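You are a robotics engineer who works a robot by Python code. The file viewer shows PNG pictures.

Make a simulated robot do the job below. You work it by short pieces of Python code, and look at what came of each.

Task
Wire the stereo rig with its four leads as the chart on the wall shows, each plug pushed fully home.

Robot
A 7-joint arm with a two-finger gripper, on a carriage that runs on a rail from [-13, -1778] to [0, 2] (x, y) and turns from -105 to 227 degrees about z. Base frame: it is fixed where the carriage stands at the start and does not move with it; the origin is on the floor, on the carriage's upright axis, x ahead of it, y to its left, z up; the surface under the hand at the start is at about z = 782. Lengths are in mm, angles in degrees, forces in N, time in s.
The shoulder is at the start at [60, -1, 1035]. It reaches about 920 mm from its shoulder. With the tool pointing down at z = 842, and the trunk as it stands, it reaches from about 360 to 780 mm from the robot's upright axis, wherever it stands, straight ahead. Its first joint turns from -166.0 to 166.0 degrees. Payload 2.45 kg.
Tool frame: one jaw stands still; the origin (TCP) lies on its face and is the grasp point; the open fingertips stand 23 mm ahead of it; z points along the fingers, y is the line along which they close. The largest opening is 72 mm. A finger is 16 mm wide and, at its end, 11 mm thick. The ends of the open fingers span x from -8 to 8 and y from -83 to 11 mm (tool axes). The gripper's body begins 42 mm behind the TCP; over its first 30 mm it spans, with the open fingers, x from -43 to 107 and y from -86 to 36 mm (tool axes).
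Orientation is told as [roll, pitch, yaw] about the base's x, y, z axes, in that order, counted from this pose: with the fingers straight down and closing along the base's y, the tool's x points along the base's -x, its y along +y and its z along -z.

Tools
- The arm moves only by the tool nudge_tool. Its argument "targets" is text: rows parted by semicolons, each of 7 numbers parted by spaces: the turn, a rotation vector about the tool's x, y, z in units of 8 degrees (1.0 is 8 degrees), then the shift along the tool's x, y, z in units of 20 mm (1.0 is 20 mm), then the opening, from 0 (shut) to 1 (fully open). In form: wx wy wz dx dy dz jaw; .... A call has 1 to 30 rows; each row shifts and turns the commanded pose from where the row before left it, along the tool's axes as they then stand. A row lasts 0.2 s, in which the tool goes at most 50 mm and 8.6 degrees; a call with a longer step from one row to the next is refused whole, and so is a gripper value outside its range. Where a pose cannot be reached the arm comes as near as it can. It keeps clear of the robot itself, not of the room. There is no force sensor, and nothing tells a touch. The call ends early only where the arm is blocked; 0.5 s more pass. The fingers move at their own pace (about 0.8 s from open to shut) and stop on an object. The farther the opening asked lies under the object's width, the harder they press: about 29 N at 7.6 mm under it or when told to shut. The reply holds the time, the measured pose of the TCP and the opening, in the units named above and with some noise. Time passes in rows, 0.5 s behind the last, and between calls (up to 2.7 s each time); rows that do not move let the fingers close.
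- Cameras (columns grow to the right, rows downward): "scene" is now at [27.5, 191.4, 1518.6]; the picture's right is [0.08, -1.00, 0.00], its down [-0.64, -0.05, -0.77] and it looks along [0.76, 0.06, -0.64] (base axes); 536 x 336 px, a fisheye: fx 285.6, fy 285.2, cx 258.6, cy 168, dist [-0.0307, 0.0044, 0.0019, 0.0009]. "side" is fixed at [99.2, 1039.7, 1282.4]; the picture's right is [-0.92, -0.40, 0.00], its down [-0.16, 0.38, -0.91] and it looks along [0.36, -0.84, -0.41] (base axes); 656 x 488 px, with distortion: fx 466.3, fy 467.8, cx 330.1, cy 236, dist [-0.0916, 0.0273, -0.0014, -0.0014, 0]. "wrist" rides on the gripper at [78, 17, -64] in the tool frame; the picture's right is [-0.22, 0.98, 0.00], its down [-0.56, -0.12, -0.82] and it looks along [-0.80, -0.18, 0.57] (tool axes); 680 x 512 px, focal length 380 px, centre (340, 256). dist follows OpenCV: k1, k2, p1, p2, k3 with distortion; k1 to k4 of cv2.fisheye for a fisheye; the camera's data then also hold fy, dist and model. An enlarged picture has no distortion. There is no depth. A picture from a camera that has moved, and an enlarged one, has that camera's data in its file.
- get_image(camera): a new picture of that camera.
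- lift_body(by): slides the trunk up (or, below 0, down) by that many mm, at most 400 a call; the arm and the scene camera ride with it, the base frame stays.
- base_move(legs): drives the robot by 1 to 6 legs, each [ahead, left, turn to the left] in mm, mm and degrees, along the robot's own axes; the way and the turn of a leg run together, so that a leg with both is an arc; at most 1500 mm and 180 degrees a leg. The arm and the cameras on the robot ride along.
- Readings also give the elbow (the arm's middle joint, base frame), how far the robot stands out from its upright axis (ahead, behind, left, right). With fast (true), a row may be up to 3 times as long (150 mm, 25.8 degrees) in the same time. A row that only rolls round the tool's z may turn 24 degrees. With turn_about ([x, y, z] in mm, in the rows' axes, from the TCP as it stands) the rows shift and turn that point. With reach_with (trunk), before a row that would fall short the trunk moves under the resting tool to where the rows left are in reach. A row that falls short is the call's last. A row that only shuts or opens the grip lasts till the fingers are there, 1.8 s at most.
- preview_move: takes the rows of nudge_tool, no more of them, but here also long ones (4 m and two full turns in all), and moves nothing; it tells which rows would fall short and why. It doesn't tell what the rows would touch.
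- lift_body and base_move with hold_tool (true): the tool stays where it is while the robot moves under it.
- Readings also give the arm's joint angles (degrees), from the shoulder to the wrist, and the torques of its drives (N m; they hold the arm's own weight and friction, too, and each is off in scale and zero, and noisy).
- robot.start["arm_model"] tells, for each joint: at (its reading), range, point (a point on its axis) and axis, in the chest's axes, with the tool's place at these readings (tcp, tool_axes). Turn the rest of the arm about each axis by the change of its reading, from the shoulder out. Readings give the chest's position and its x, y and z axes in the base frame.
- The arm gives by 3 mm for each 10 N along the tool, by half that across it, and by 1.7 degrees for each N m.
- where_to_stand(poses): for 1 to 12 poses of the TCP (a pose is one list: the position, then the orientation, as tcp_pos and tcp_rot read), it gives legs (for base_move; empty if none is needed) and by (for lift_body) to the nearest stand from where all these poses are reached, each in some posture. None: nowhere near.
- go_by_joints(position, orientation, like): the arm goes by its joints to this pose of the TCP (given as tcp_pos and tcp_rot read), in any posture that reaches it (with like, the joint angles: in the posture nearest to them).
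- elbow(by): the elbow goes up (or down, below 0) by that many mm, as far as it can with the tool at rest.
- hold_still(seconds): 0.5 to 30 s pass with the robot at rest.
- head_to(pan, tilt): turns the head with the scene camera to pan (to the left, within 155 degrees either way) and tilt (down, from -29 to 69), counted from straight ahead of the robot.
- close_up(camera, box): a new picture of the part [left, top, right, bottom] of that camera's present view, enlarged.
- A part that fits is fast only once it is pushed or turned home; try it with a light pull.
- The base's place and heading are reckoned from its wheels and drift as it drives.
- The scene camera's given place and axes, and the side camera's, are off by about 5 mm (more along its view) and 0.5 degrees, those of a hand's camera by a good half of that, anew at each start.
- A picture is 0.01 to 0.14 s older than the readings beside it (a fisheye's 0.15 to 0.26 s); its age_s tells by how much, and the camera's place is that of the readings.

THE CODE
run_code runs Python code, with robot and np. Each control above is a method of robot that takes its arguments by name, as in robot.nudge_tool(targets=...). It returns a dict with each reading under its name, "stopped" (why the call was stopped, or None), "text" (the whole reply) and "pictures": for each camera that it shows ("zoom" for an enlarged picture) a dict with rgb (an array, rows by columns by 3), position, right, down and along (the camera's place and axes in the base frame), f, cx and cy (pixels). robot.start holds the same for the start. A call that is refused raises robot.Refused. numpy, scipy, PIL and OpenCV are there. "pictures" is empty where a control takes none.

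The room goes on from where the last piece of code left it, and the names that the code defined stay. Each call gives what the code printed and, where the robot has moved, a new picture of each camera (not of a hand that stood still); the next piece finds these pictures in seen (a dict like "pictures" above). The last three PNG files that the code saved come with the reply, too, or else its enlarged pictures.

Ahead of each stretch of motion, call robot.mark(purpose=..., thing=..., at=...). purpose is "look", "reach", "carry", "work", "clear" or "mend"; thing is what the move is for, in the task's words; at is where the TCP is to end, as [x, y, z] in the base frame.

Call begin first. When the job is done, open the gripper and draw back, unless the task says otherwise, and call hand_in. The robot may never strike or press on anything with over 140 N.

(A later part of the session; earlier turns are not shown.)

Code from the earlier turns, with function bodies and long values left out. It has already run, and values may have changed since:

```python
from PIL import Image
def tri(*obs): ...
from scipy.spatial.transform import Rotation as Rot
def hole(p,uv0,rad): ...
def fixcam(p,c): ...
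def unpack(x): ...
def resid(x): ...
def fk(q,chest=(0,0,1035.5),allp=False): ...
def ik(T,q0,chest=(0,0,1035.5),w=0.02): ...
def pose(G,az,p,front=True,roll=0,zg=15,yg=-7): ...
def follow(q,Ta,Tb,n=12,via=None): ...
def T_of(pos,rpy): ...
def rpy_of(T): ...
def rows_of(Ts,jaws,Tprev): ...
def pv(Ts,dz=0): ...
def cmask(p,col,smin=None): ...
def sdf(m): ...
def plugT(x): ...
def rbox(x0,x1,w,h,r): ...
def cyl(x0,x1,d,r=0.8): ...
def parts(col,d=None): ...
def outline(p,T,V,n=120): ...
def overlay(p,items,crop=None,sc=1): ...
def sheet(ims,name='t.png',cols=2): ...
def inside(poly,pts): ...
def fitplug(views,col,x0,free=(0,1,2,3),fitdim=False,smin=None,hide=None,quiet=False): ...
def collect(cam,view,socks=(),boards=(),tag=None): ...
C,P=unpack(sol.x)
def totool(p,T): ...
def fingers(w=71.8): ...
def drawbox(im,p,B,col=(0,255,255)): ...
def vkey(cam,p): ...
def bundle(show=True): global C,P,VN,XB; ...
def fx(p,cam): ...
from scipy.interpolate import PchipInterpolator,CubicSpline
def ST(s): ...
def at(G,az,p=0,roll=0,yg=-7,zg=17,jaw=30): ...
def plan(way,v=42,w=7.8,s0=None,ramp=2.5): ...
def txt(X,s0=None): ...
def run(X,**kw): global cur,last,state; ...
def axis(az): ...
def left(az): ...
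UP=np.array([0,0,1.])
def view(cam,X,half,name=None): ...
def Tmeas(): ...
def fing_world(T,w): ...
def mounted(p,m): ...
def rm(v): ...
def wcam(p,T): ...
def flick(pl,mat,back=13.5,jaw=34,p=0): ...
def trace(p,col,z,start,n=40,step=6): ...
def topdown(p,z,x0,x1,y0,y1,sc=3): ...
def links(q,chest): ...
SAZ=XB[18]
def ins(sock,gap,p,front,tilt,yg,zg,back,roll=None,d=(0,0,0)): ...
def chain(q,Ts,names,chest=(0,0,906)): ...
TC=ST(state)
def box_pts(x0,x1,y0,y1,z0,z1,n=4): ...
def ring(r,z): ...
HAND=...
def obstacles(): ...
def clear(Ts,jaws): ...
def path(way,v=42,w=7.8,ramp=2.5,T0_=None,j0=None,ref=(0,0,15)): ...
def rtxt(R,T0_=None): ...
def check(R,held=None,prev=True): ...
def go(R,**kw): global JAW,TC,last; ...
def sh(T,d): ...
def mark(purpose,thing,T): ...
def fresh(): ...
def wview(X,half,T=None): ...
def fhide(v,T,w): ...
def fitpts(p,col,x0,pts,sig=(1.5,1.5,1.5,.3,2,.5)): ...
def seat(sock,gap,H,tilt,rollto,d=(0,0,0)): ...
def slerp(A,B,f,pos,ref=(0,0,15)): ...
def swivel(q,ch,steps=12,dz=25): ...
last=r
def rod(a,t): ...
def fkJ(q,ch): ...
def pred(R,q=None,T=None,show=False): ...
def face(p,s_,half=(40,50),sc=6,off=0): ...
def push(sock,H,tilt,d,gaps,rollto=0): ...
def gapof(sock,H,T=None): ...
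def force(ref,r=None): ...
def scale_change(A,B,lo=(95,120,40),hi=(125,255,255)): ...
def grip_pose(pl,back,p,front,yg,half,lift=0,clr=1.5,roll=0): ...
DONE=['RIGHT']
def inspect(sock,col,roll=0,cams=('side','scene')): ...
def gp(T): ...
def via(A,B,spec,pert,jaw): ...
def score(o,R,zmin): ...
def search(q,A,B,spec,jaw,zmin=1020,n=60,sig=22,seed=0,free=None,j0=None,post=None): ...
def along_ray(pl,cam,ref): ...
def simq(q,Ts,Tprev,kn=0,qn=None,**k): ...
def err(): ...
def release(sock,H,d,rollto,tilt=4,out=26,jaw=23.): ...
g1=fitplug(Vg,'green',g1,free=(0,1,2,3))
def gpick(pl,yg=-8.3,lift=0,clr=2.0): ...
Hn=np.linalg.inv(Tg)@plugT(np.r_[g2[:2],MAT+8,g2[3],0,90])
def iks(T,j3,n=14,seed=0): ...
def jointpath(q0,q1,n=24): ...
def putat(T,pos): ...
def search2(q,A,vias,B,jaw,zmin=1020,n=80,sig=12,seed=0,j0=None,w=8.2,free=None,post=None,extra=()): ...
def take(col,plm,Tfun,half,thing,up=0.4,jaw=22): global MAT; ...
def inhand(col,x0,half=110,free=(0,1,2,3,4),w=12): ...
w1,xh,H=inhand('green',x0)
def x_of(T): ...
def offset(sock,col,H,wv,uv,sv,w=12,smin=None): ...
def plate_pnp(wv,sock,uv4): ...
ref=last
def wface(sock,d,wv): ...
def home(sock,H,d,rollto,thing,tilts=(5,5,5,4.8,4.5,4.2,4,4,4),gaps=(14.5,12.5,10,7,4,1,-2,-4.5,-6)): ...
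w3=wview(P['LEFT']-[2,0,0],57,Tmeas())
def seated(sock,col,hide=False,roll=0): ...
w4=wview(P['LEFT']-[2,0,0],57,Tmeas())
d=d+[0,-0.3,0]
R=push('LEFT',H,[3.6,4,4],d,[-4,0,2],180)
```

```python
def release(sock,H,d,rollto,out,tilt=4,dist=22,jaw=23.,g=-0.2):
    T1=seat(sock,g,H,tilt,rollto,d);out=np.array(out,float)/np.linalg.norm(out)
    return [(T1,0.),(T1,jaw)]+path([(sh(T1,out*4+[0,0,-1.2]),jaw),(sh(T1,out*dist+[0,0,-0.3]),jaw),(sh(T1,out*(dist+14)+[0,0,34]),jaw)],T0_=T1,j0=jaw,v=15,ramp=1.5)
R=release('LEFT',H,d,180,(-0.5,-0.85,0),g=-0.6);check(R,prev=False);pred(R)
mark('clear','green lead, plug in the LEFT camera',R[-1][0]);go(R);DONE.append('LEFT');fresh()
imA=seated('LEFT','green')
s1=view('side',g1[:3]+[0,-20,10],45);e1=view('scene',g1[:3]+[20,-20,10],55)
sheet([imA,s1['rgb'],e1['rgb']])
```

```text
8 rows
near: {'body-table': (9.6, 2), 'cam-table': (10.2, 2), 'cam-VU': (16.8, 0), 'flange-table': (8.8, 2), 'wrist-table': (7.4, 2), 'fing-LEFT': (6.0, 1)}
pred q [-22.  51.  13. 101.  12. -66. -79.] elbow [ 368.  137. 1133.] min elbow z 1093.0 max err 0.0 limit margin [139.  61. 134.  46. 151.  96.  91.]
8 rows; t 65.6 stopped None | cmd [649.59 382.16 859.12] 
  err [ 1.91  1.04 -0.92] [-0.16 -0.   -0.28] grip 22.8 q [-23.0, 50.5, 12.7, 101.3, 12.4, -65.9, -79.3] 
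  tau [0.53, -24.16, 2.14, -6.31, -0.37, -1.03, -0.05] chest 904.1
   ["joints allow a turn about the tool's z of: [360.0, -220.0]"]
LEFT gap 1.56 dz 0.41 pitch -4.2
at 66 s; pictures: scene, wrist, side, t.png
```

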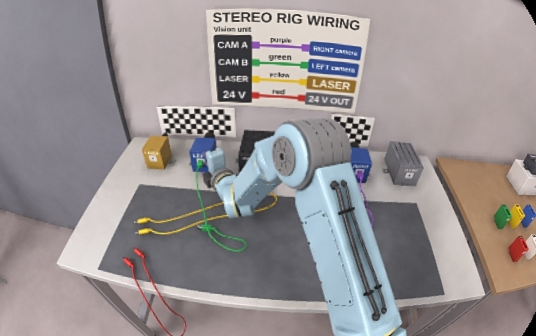

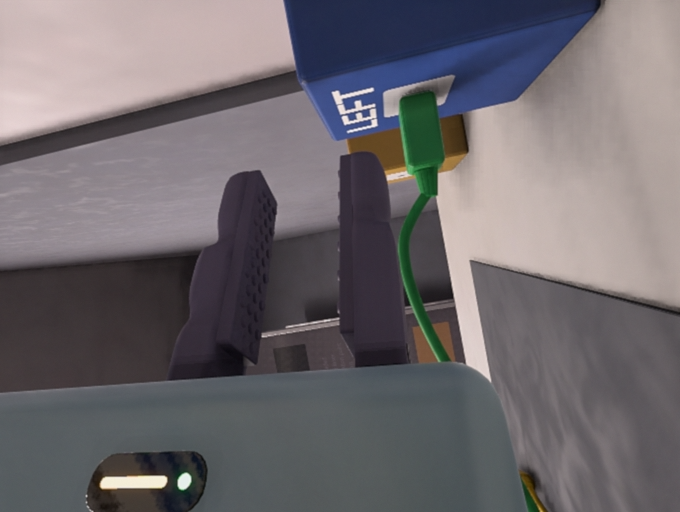

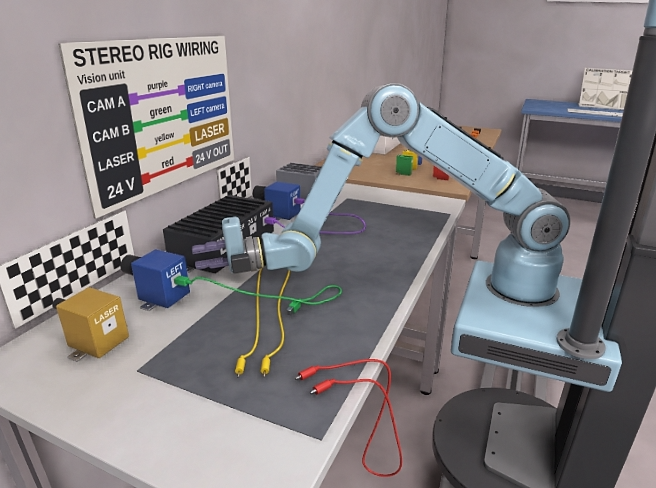

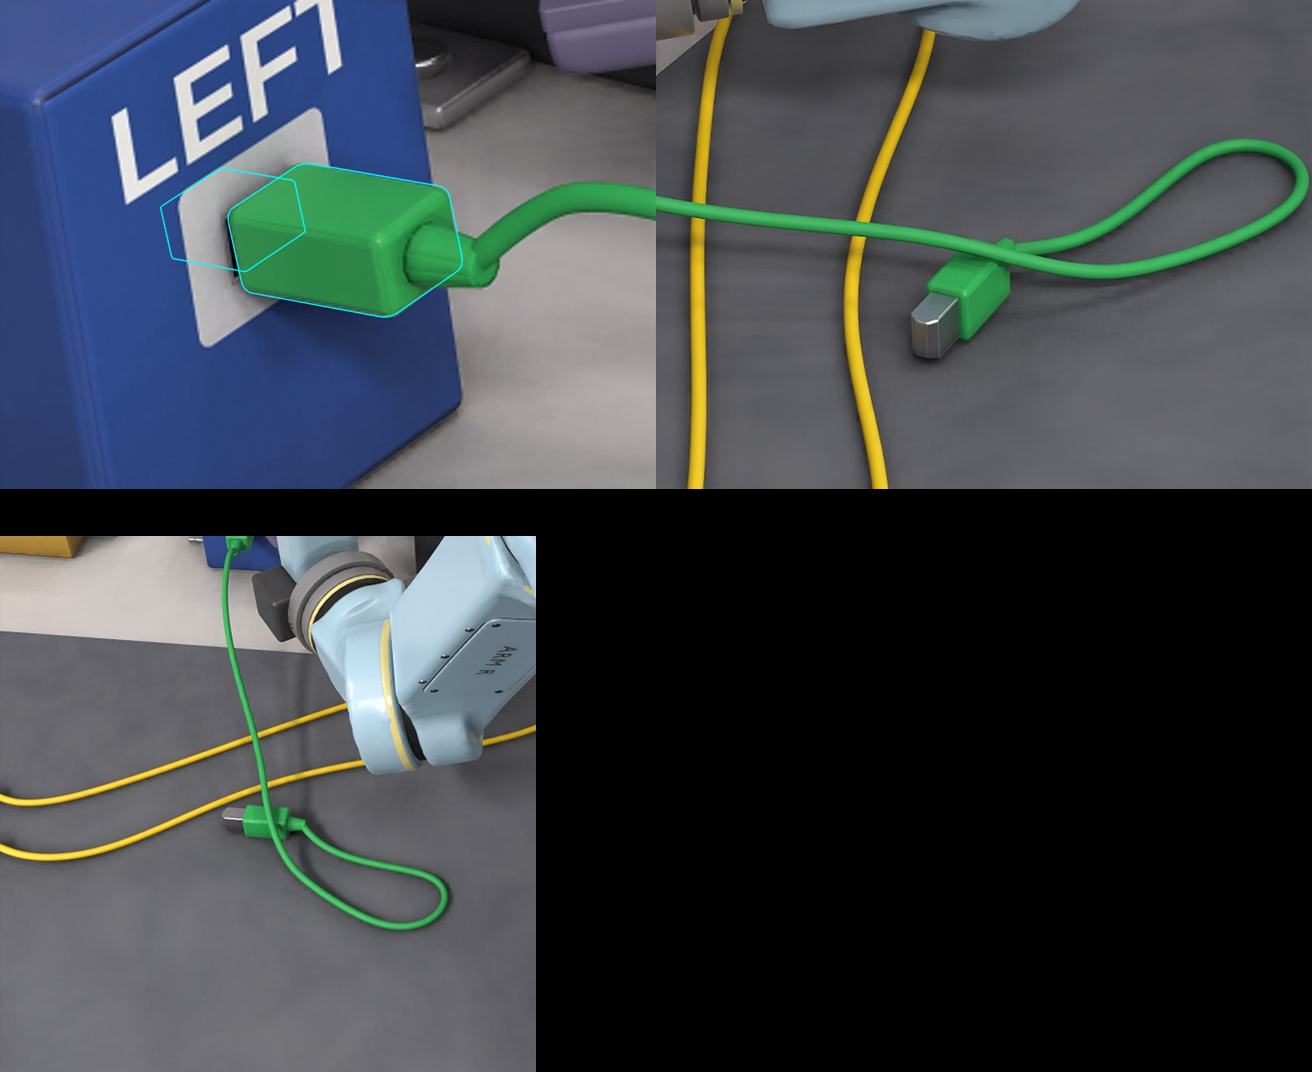

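```python
def overgrip(sock,gap,p,front,yg,d=(0,0,0),lift=0,back=16,zg=15,roll=0):
    return pose(P[sock]+np.array(d,float)-axis(SAZ)*(gap+back)+UP*lift,SAZ,p,front,roll,zg,yg)
d0=np.array([-2,0,2.])
To=overgrip('LEFT',1.5,36,True,-11.4,d0);Tu=overgrip('LEFT',4,36,True,-11.4,d0,lift=34)
R=path([(slerp(TC,Tu,0.55,[668,412,872]),23),(Tu,23),(To,23)],ramp=2,w=8);o=pred(R,show=True);check(R)
g1n=fitplug([s1,e1],'green',g1,free=(0,1,2,3,5));g1n=fitplug([s1,e1],'green',np.r_[464,376,788.5,84,0,90],free=(0,1,2,3,5))
sheet([overlay(s1,[('green',g1n)]),overlay(e1,[('green',g1n)])])
```

```text
[[ -23.   50.   12.  101.   11.  -64.  -80.  364.  141. 1137.    0.]
 [ -25.   48.    9.  100.    9.  -56.  -85.  353.  146. 1147.    0.]
 [ -28.   46.    6.   99.    5.  -46.  -90.  340.  153. 1158.    0.]
 [ -31.   45.    3.   96.    2.  -35.  -95.  329.  161. 1165.    0.]
 [ -33.   44.   -0.   94.   -1.  -25. -101.  318.  170. 1170.    0.]
 [ -36.   44.   -3.   90.   -5.  -15. -106.  310.  180. 1171.    0.]
 [ -39.   44.   -6.   87.   -9.   -5. -110.  304.  190. 1170.    0.]
 [ -41.   45.   -9.   83.  -14.    5. -115.  300.  200. 1166.    0.]
 [ -42.   46.  -10.   79.  -18.   15. -120.  299.  209. 1160.    0.]
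 [ -44.   47.  -11.   74.  -23.   25. -125.  299.  219. 1151.    0.]
 [ -45.   49.  -12.   69.  -27.   34. -131.  301.  229. 1140.    0.]
 [ -46.   52.  -13.   64.  -30.   44. -137.  305.  241. 1124.    0.]
 [ -46.   55.  -14.   63.  -31.   42. -136.  311.  248. 1109.    0.]
 [ -46.   55.  -14.   64.  -31.   41. -136.  312.  250. 1104.    0.]]
pred q [ -46.   55.  -14.   64.  -31.   41. -136.] elbow [ 312.  250. 1104.] min elbow z 1104.0 max err 0.0 limit margin [118.  63. 133.  46. 133. 100.  35.]
14 rows
near: {'fing-plugLEFT': (3.1, 13), 'fing-LEFT': (8.1, 13)}
every row is in reach
green [469.76 375.31 788.43  89.83   0.    89.26]  med res 0.15
green [485.68 376.01 795.94  90.36   0.   142.48]  med res 2.12
at 66 s; pictures: scene, wrist, side, t.png
```

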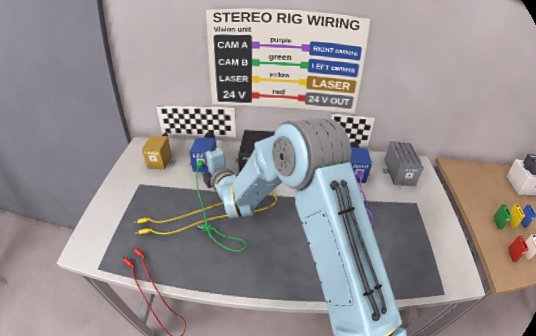

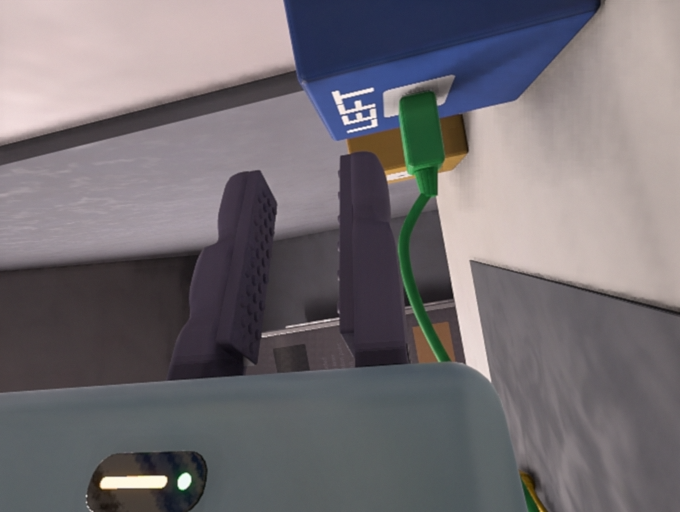

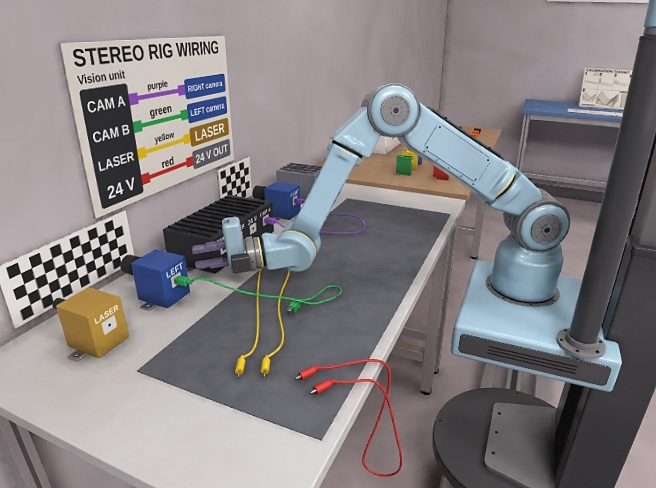

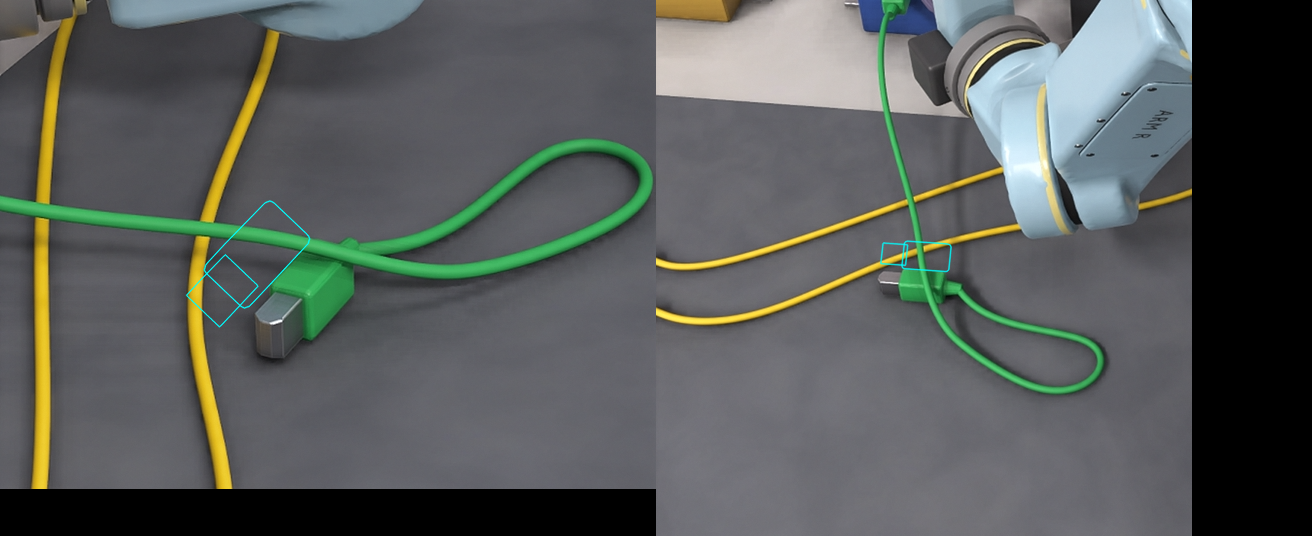

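```python
g1n=np.array([469.76,375.31,788.43,89.8,0,90])
To=overgrip('LEFT',1.5,36,True,-12.5,d0);Tu=overgrip('LEFT',4,36,True,-13,d0,lift=34)
R=path([(slerp(TC,Tu,0.55,[668,412,872]),27),(Tu,27),(To,27)],ramp=2,w=8,v=30);pred(R);check(R,prev=False)
mark('mend','green lead, grip the plug in the LEFT camera anew',To);go(R);fresh();ref=last
w2=wview(P['LEFT']-[15,0,0],110,TC);x0=np.r_[P['LEFT']+d0-[1.5,0,0],SAZ,-4,0]
xw=fitplug([w2],'green',x0,free=(0,1,2,3),hide=[fhide(w2,TC,27)]);print('in tool',(np.linalg.inv(TC)@plugT(xw))[:3,3])
s1=view('side',P['LEFT']-[30,0,-15],40)
sheet([overlay(w2,[('green',xw)]),s1['rgb']])
```

```text
pred q [ -46.   55.  -14.   64.  -31.   41. -135.] elbow [ 312.  249. 1105.] min elbow z 1105.0 max err 0.0 limit margin [118.  63. 133.  46. 133. 100.  34.]
15 rows
near: {'fing-plugLEFT': (4.2, 14), 'fing-LEFT': (8.1, 14)}
15 rows; t 69.0 stopped None | cmd [670.57 414.62 840.63] 
  err [-0.17  0.58 -0.73] [ 0.    0.   -0.19] grip 26.8 q [-46.6, 55.3, -14.6, 64.1, -29.9, 41.0, -135.6] 
  tau [0.47, -28.04, -1.95, -8.42, -0.32, -0.57, 0.15] chest 904.4
   ["joints allow a turn about the tool's z of: [360.0, -50.0]"]
green [695.74 428.83 817.13   3.1   -4.     0.  ]  med res 0.04
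in tool [  6.45 -14.43  33.74]
at 69 s; pictures: scene, wrist, side, t.png
```

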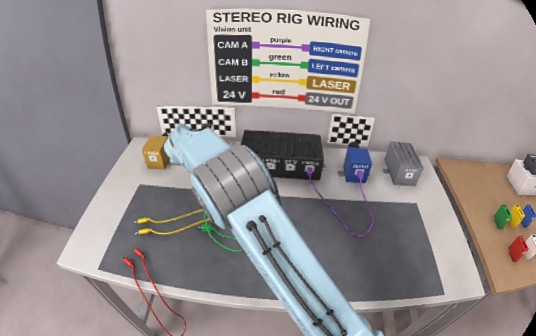

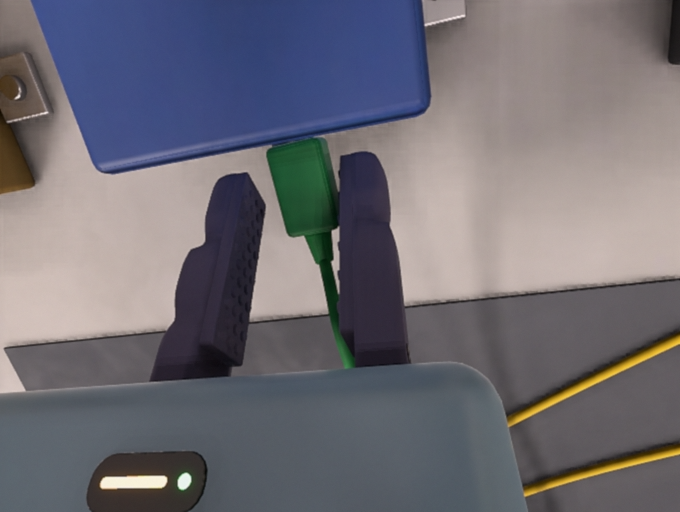

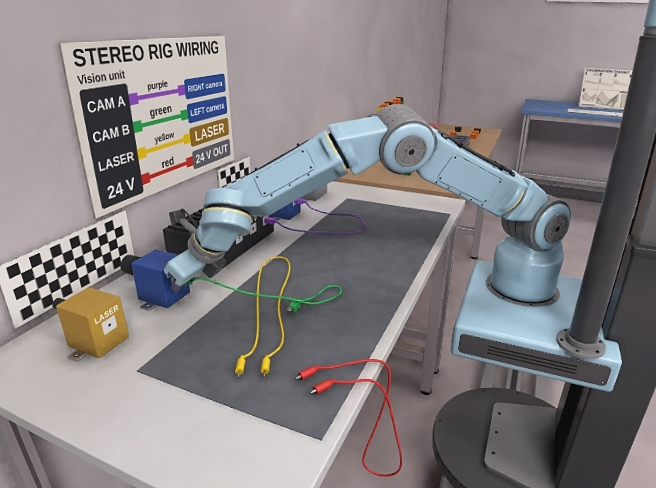

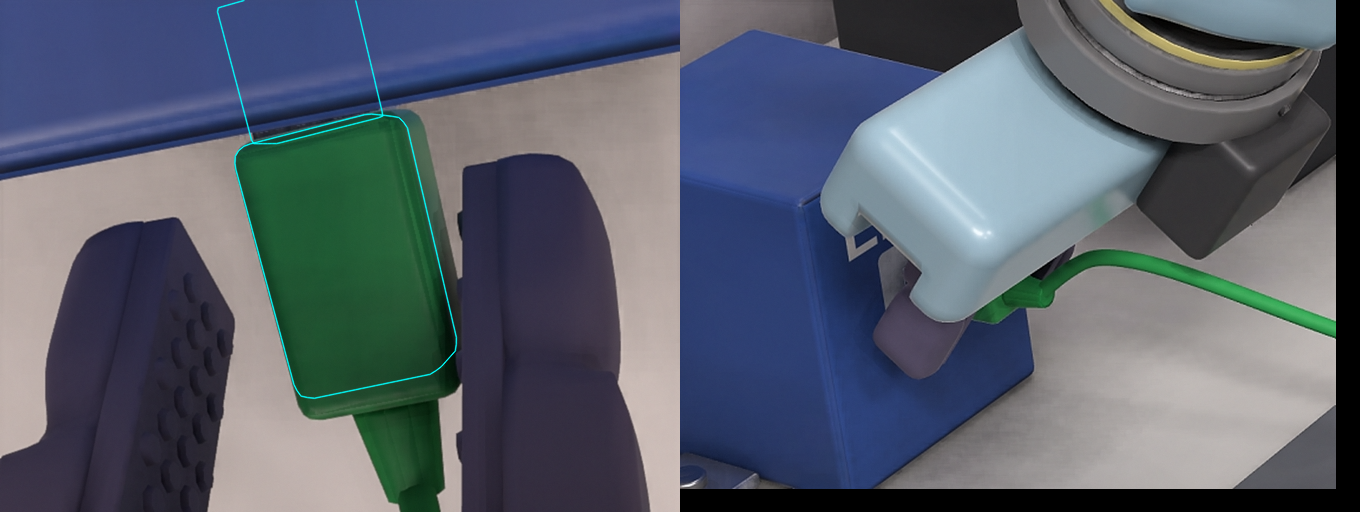

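```python
xw=fitpts(w2,'green',x0,[(236,165),(265,280),(296,400),(260,141),(380,112),(425,135),(445,240),(460,340),(330,417),(420,401)],sig=(3,3,2,5,1,2))
sheet([overlay(w2,[('green',xw)])],cols=1)
print('offset from P',xw[:3]-P['LEFT'],'in tool',(np.linalg.inv(TC)@plugT(xw))[:3,3])
```

```text
[695.84 425.4  826.75   1.27  -3.68   2.85] [ 0.34 -1.49 -1.75  1.78  0.32  2.85] res px [ 1.06 -0.28 -2.41 -1.25  1.82  1.74  0.75 -4.17  0.27  0.39]
offset from P [-3.16 -1.49  0.25] in tool [ 12.2  -11.    26.03]
at 69 s; pictures: t.png
```

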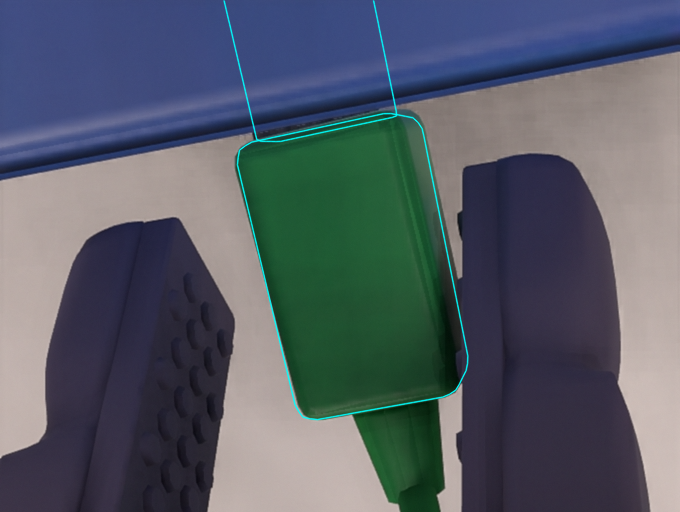

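```python
Tg=sh(TC,3.6*left(SAZ));xs_=np.r_[xw[:3]+0.15*left(SAZ),SAZ,-3.9,0]
H=np.linalg.inv(Tg)@plugT(xs_);print(H[:3,3])
d=xs_[:3]-P['LEFT']+[1.5,0,-0.3]
R=[(sh(TC,2*left(SAZ)),24),(Tg,20),(Tg,0.)]
def seat_p(sock,gap,H,pitch,rollto,d): return sh(plugT(np.r_[P[sock]+np.array(d)-axis(SAZ)*gap,SAZ,pitch,rollto])@np.linalg.inv(H),[0,0,0])
R+=[(seat_p('LEFT',g,H,p_,0,d),0) for g,p_ in((0.8,-2),(-0.5,-0.3),(-3,0),(-5.5,0),(-7.5,0))]
check(R,prev=False)
mark('work','green lead, press the plug home again in the LEFT camera',R[-1][0]);go(R);print('force',force(ref));fresh()
w3=wview(P['LEFT']+d-[8,0,0],70,Tmeas());s1=view('side',P['LEFT']-[15,0,0],25)
sheet([np.clip(w3['rgb']*1.5,0,255).astype(np.uint8),overlay(s1,[('green',np.r_[P['LEFT'],SAZ,0,0])])])
```

```text
[12.2  -7.55 26.03]
8 rows
near: {'fing-LEFT': (0.0, 7), 'fing-plugLEFT': (0.0, 2)}
8 rows; t 71.3 stopped None | cmd [678.71 418.16 838.58] 
  err [-7.11  2.34 -1.28] [-0.07  1.    0.05] grip 14.6 q [-48.5, 55.8, -17.2, 65.2, -31.1, 37.7, -131.5] 
  tau [6.73, -29.52, -6.11, -14.1, -1.63, -3.17, 0.21] chest 904.6
   ["joints allow a turn about the tool's z of: [360.0, -50.0]"]
force [22.91  5.91 -0.5 ]
at 71 s; pictures: scene, wrist, side, t.png
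```

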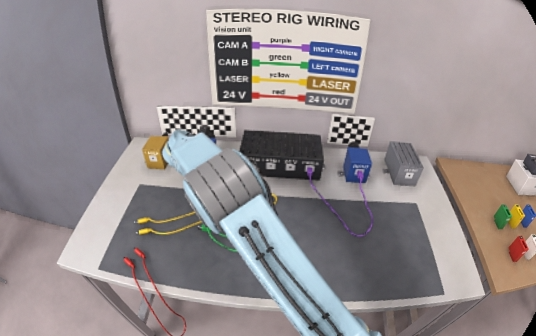

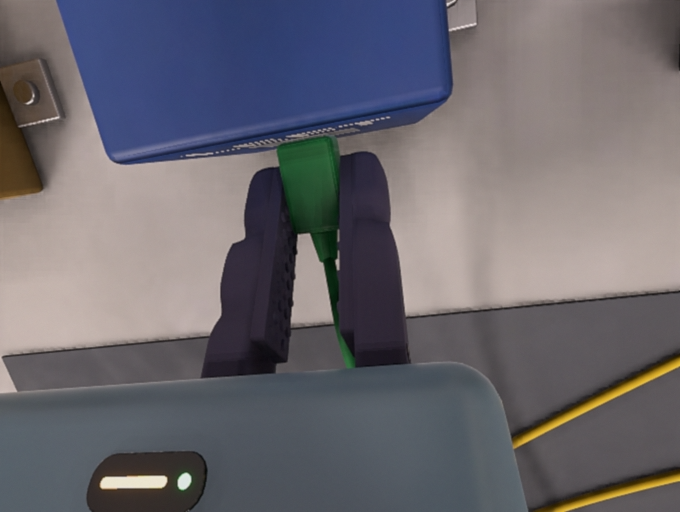

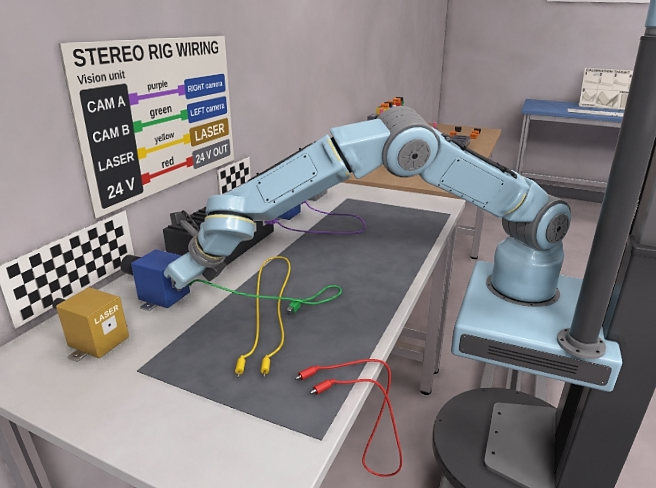

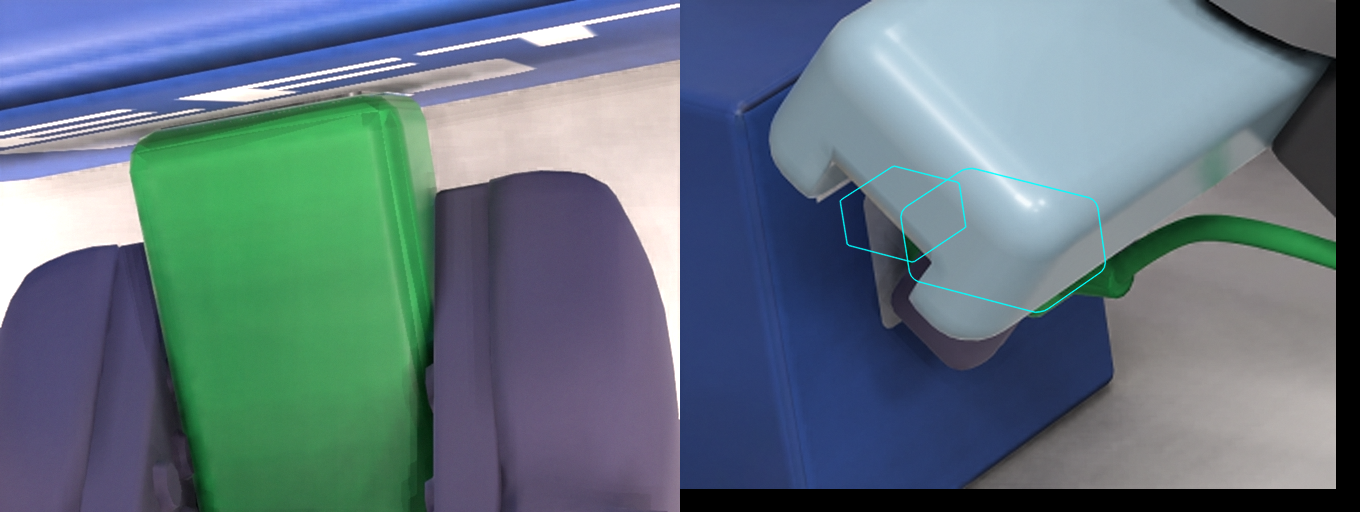

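```python
R=[(seat_p('LEFT',g,H,0,0,d),0) for g in(-3,0.5,2.5)]
mark('work','green lead, light pull on the plug in the LEFT camera',R[-1][0]);go(R);print('force',force(ref));fresh()
w4=wview(P['LEFT']+d-[8,0,0],70,Tmeas())
sheet([np.clip(w3['rgb']*1.5,0,255).astype(np.uint8),np.clip(w4['rgb']*1.5,0,255).astype(np.uint8)])
```

```text
3 rows; t 72.2 stopped None | cmd [668.71 418.25 838.58] 
  err [ 2.59  2.15 -1.68] [-0.08  0.1  -0.06] grip 14.6 q [-49.2, 55.4, -18.0, 66.4, -31.5, 36.1, -129.8] 
  tau [-2.09, -28.99, -1.53, -7.45, -0.24, -0.1, 0.21] chest 903.6
   ["joints allow a turn about the tool's z of: [360.0, -50.0]"]
force [-7.06 -1.57  2.22]
at 72 s; pictures: scene, wrist, side, t.png
```

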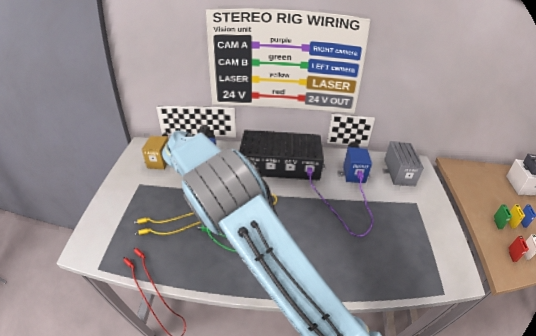

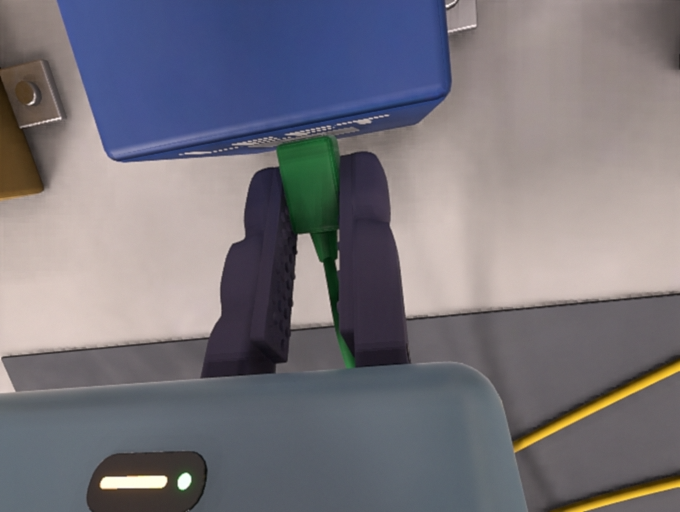

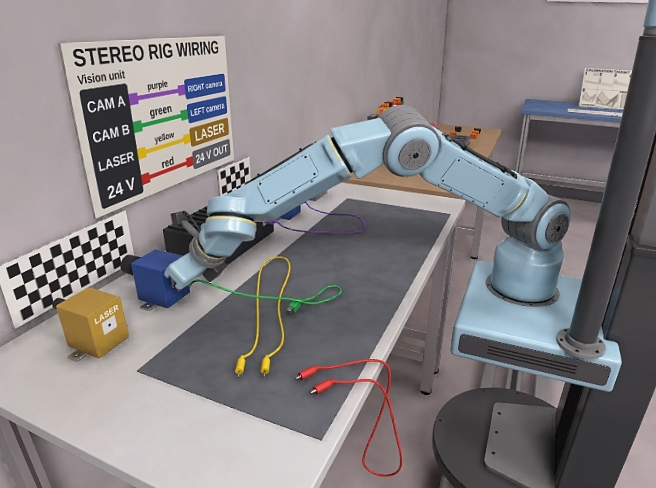

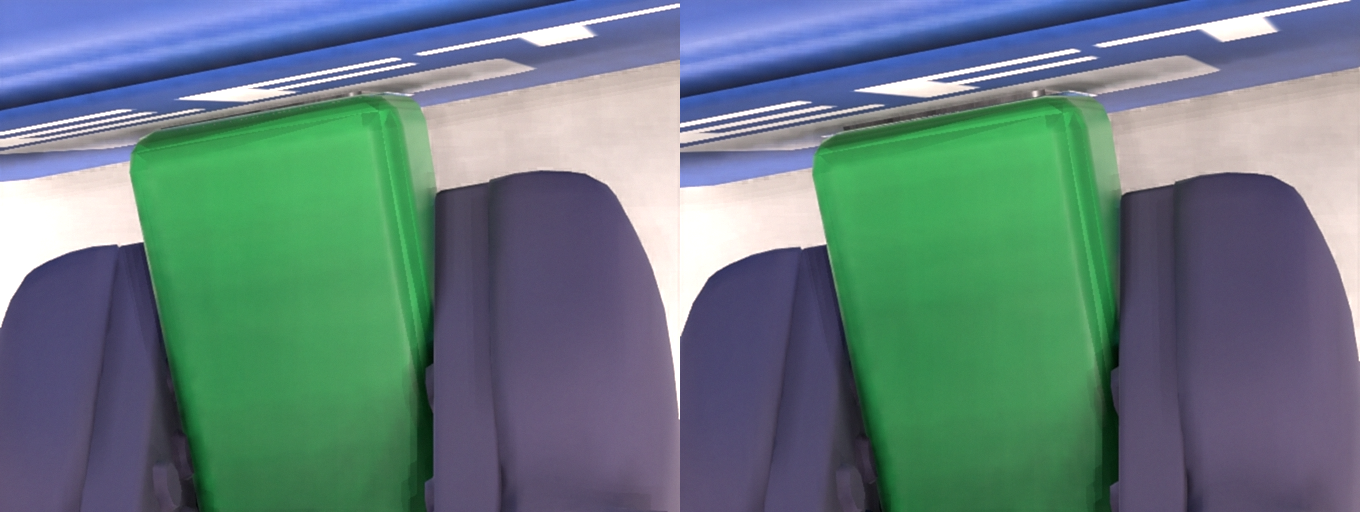

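```python
T1=seat_p('LEFT',-0.6,H,0,0,d)
R=[(seat_p('LEFT',g,H,0,0,d),0) for g in(-2,-5.5,-6)]+[(seat_p('LEFT',-2.5,H,0,0,d),0),(T1,0.),(T1,27.)]
Tl=sh(T1,-3*left(SAZ))
R+=[(Tl,27.)]+path([(sh(Tl,[-3,0,18]),27),(sh(Tl,[-16,-2,48]),27)],T0_=Tl,j0=27,v=18,ramp=1.5)
mark('clear','green lead, plug in the LEFT camera',R[-1][0]);go(R);fresh()
imA=seated('LEFT','green')
s1=view('side',g1n[:3]+[0,-20,10],35);e1=view('scene',g1n[:3]+[0,-20,10],35)
g1n=fitplug([s1,e1],'green',g1n,free=(0,1,2,3))
sheet([imA,overlay(s1,[('green',g1n)]),overlay(e1,[('green',g1n)])])
```

```text
12 rows; t 75.3 stopped None | cmd [655.79 413.22 886.58] 
  err [1.91 1.18 0.42] [ 0.    0.1  -0.09] grip 26.7 q [-49.6, 50.1, -17.3, 68.4, -32.9, 39.6, -132.0] 
  tau [0.59, -25.78, -1.65, -8.93, -0.42, -0.5, 0.08] chest 903.6
   ["joints allow a turn about the tool's z of: [360.0, -50.0]"]
LEFT gap -0.04 dz -0.55 pitch -0.5
green [469.63 375.41 788.5   90.42   0.    90.  ]  med res 0.14
at 75 s; pictures: scene, wrist, side, t.png
```

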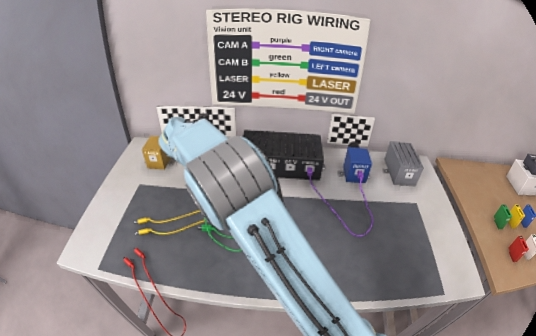

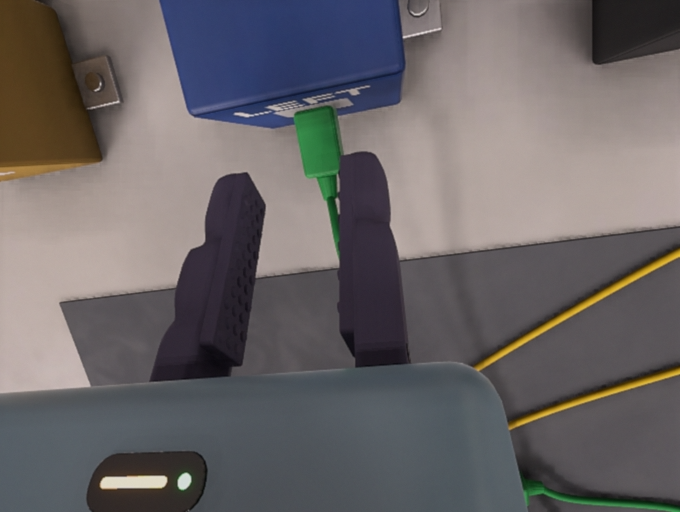

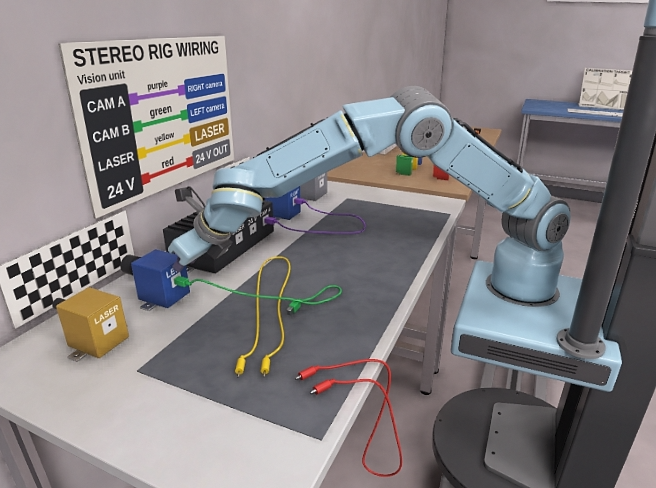

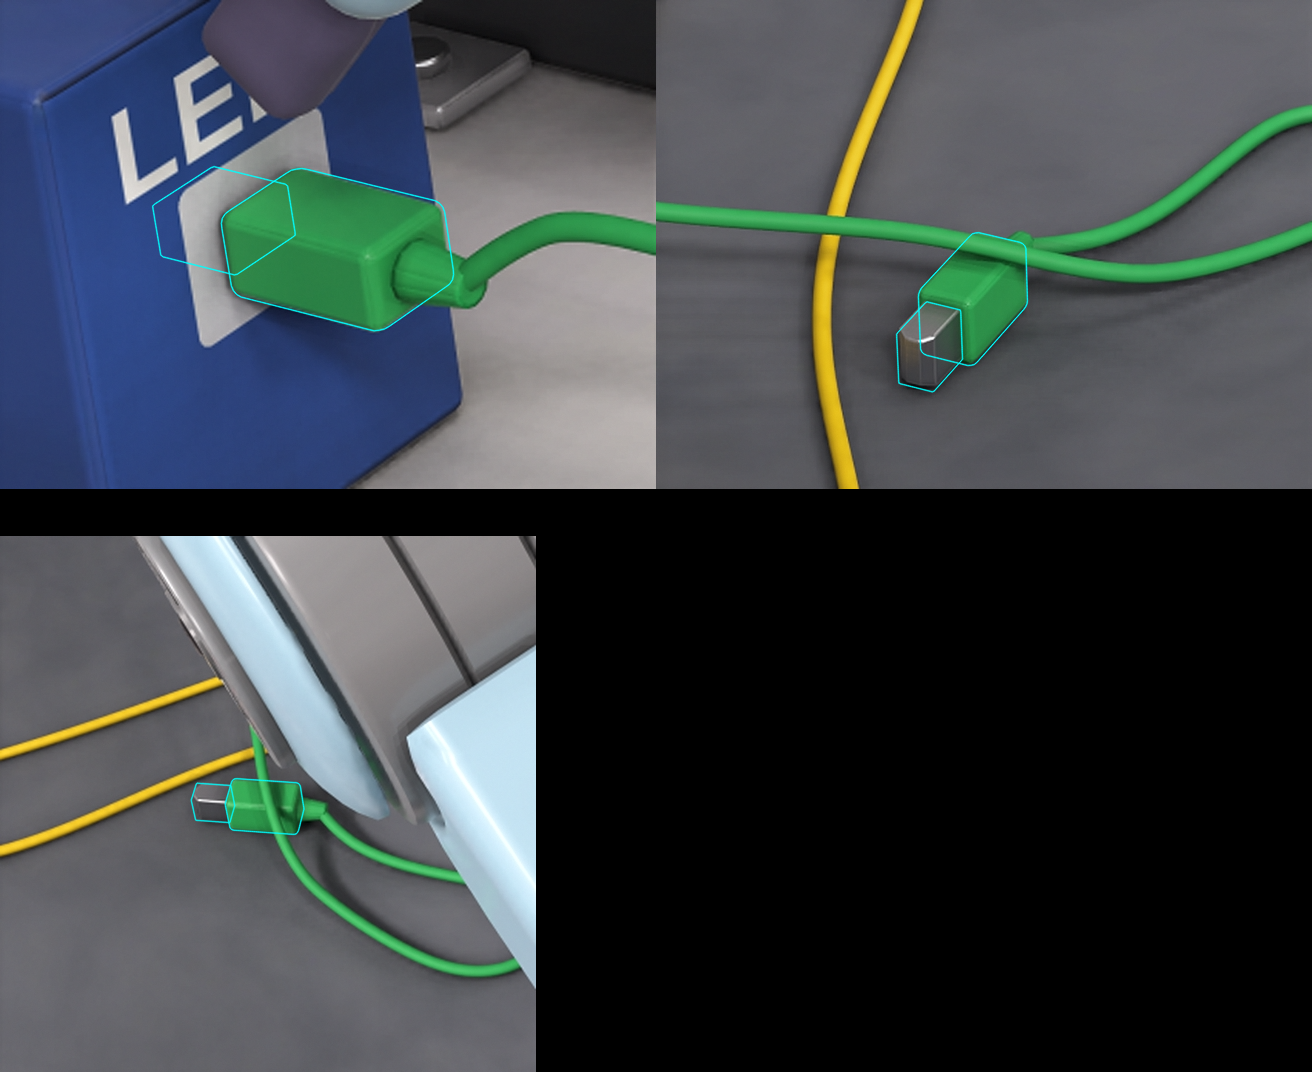

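```python
def match(pA,ptsA,pB,polyB):
    polyB=np.array(polyB,float);t=np.linspace(0,len(polyB)-1,200);B=np.stack([PchipInterpolator(np.arange(len(polyB)),polyB[:,k])(t) for k in(0,1)],1);out=[]
    for uv in ptsA:
        c=[tri((pA,*uv),(pB,*b_)) for b_ in B];k=np.argmin([e[0] for _,e in c]);out.append(c[k][0])
    return np.array(out)
K=match(e1,[(257,205),(262,244),(272,275),(285,313),(310,347),(380,398)],s1,[(0,212),(100,219),(200,226),(300,239),(345,252),(400,266),(490,273),(580,261),(655,235)])
a_=axis(g1n[3]);print(np.c_[(g1n[:3]-K)@a_,(K-g1n[:3])@left(g1n[3]),K[:,2]-780.5])
K2=match(e1,[(326,280),(350,305),(400,330),(460,341)],s1,[(375,243),(420,243),(480,222),(540,182),(600,135),(655,113)]);print(np.c_[(g1n[:3]-K2)@a_,(K2-g1n[:3])@left(g1n[3]),K2[:,2]-780.5])
Th=sh(gpick(g1n,-10,lift=26),-a_*22)
for nm,vias in(('slerp',[slerp(TC,Th,0.3,[620,395,893]),slerp(TC,Th,0.72,[520,350,868])]),):
    R=path([(T,23) for T in vias]+[(Th,23)],ramp=2.2);o=pred(R,show=True)
Tg=gpick(g1n,-6);Tpre=seat('CAMB',23,Hn,5,180,(0,0,5));Tb=sh(Tg,-a_*50+[3,0,10])
Rc=[(Tg,0)]+path([(Tb,0),(slerp(Tg,Tpre,0.4,[520,270,860]),0),(slerp(Tg,Tpre,0.82,[600,255,860]),0),(Tpre,0)],T0_=Tg,j0=0);o2=pred(Rc,o[-1,:7],Th,show=True)
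```

```text
[[  7.98 -17.78  23.31]
 [ 13.31  -1.48  21.32]
 [ 18.67   8.28  16.56]
 [ 25.96  21.81  12.73]
 [ 36.85  32.39   8.47]
 [ 64.27  47.     2.08]]
[[36.75  2.93  8.46]
 [46.92 10.82  5.16]
 [67.57 22.17  7.95]
 [89.34 22.84  4.83]]
[[ -49.   49.  -17.   70.  -33.   38. -133.  284.  243. 1142.    0.]
 [ -48.   46.  -14.   75.  -33.   31. -134.  280.  230. 1158.    0.]
 [ -45.   42.  -11.   81.  -32.   23. -137.  277.  209. 1179.    0.]
 [ -41.   39.   -5.   87.  -32.   15. -141.  277.  184. 1196.    0.]
 [ -35.   36.    2.   93.  -33.    9. -146.  282.  156. 1208.    0.]
 [ -27.   34.   11.   99.  -34.    3. -151.  288.  124. 1218.    0.]
 [ -18.   33.   21.  104.  -37.   -1. -155.  297.   90. 1223.    0.]
 [  -8.   34.   31.  109.  -42.   -5. -158.  309.   55. 1222.    0.]
 [   1.   36.   41.  113.  -48.   -6. -161.  325.   20. 1213.    0.]
 [  10.   41.   51.  115.  -57.   -4. -165.  347.  -18. 1193.    0.]
 [  17.   50.   62.  116.  -66.    2. -171.  376.  -61. 1153.    0.]
 [  26.   72.   84.  116.  -97.   29. -171.  424. -138. 1025.   18.]
 [  25.   52.   68.  118.  -75.   -5. -171.  374. -106. 1141.   60.]
 [   8.   46.   44.  115. -109.  -21. -126.  371.  -18. 1167.    9.]]
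pred q [   8.   46.   44.  115. -109.  -21. -126.] elbow [ 371.  -18. 1167.] min elbow z 1025.0 max err 60.2 limit margin [115.  46.  63.  29.  55. 126.   1.]
[[  10.   54.   50.  115. -105.  -13. -138.  402.  -28. 1123.    0.]
 [  11.   53.   50.  115. -105.  -14. -138.  400.  -33. 1126.    0.]
 [  13.   52.   49.  117. -106.  -17. -136.  391.  -47. 1136.    0.]
 [  17.   49.   49.  119. -106.  -22. -132.  378.  -69. 1150.    0.]
 [  21.   51.   52.  119. -102.  -23. -132.  377.  -92. 1143.    0.]
 [  25.   53.   55.  120.  -97.  -22. -133.  378. -114. 1132.    0.]
 [  28.   55.   59.  121.  -90.  -21. -136.  379. -135. 1118.    0.]
 [  31.   58.   62.  122.  -80.  -21. -141.  381. -152. 1104.    0.]
 [  32.   59.   63.  123.  -69.  -23. -145.  381. -161. 1096.    0.]
 [  32.   60.   62.  123.  -60.  -27. -147.  383. -165. 1090.    0.]
 [  33.   62.   62.  124.  -52.  -31. -147.  386. -169. 1080.    0.]
 [  33.   63.   62.  124.  -45.  -35. -147.  390. -172. 1070.    0.]
 [  33.   65.   62.  124.  -38.  -39. -146.  394. -175. 1060.    0.]
 [  33.   66.   63.  124.  -32.  -42. -145.  397. -176. 1050.    0.]
 [  32.   68.   64.  124.  -25.  -45. -144.  402. -175. 1041.    0.]
 [  32.   69.   64.  123.  -18.  -49. -143.  406. -173. 1033.    0.]
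 [  31.   70.   65.  122.  -11.  -52. -141.  411. -168. 1027.    0.]
 [  29.   72.   66.  120.   -5.  -55. -139.  418. -161. 1014.    0.]
 [  28.   75.   67.  117.   -0.  -57. -137.  427. -153.  993.    0.]
 [  26.   77.   67.  115.    2.  -58. -135.  433. -146.  978.    0.]
 [  26.   78.   67.  114.    3.  -59. -135.  435. -144.  974.    0.]]
pred q [  26.   78.   67.  114.    3.  -59. -135.] elbow [ 435. -144.  974.] min elbow z 974.0 max err 0.0 limit margin [131.  40.  80.  23.  58. 105.  25.]
at 75 s; pictures: none, as the robot has not moved
```

```python
Th=sh(gpick(g1n,-10,lift=24),-a_*30)
Tg=gpick(g1n,-6);Tb=sh(Tg,-a_*50+[3,0,10])
Rc=[(Tg,0)]+path([(Tb,0),(slerp(Tg,Tpre,0.4,[520,270,860]),0),(slerp(Tg,Tpre,0.82,[600,255,860]),0),(Tpre,0)],T0_=Tg,j0=0)
ex=[x[0] for x in Rc[::2]]+[Tpre]
qnow=np.array(last['joint angles']);res=[]
for seed,pp in enumerate(([0,0,0],[0,25,0],[20,0,0],[0,-25,0],[-20,0,0])):
    vias=[slerp(TC,Th,0.3,[620,395,893]),slerp(TC,Th,0.72,[520,345,868])]
    for T in vias:
        g_=gp(T);T[:3,:3]=Rot.from_rotvec(np.radians(pp)).as_matrix()@T[:3,:3];T[:3,3]=g_-T[:3,:3]@[0,0,15]
    res.append(search2(qnow,TC,vias,Th,22,j0=27,zmin=1050,n=40,seed=seed,extra=ex))
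```

```text
score 17.0 rows 15 pert [[-5.0, -24.0, 12.0], [3.0, -8.0, 7.0]] end [ -20.   49.   -2.  113.    4.  -81.  -60.  372.  112. 1142.    0.] min elbow 1142.0 margin [ 90.  66.  89.  23. 109.  65.  41.]
score 41.3 rows 17 pert [[-1.0, -1.0, 3.0], [7.0, 1.0, 5.0]] end [   9.   57.   38.  113.   -0.  -69.  -95.  415.  -34. 1102.    0.] min elbow 923.0 margin [116.  29.  44.  23.  68.  93.   0.]
score 15.8 rows 14 pert [[-23.0, 5.0, -10.0], [-24.0, 8.0, -29.0]] end [   3.   53.   29.  113.    0.  -72.  -86.  406.    2. 1121.    0.] min elbow 1121.0 margin [115.  65. 118.  23.  89.  86.  33.]
score 15.9 rows 14 pert [[9.0, 19.0, 18.0], [5.0, 25.0, 10.0]] end [  18.   64.   51.  113.    0.  -64. -111.  427.  -85. 1062.    0.] min elbow 1062.0 margin [115.  54.  96.  23.  75. 100.  33.]
score 15.8 rows 14 pert [[17.0, -3.0, -1.0], [19.0, -2.0, -10.0]] end [  16.   62.   49.  113.   -0.  -65. -108.  425.  -76. 1070.    0.] min elbow 1070.0 margin [115.  56.  98.  23.  77.  99.  28.]
at 75 s; pictures: none, as the robot has not moved
```

```python
R=res[0][0];check(R);print([round((np.vstack(list(HAND.values()))@T[:3,:3].T+T[:3,3])[:,2].min()) for T,_ in R])
mark('reach','green lead, second plug',Th);go(R);fresh()
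Tm=Tmeas();w1=wview(g1n[:3]-20*a_,130,Tm);s1=view('side',g1n[:3]+[0,-20,10],35)
gw=fitplug([w1],'green',g1n,free=(0,1,2,3),hide=[fhide(w1,Tm,22)]);print(gw-g1n)
sheet([overlay(w1,[('green',gw)]),s1['rgb']])
```

```text
15 rows
near: {}
every row is in reach
[891, 889, 886, 884, 881, 879, 878, 877, 875, 873, 868, 860, 843, 825, 818]
15 rows; t 78.7 stopped None | cmd [480.06 317.3  827.53] 
  err [ 0.34  2.1  -0.03] [-0.1  -0.   -0.02] grip 22.0 q [-52.5, 44.0, -41.2, 116.0, -55.7, -86.3, -117.5] 
  tau [0.69, -19.41, -3.2, -4.59, 0.33, -0.35, 0.19] chest 903.6
   ["joints allow a turn about the tool's z of: [300.0, -120.0]"]
green [468.55 375.97 787.87  90.35   0.    90.  ]  med res 0.06
[-1.08  0.56 -0.64 -0.06  0.    0.  ]
at 79 s; pictures: scene, wrist, side, t.png
```

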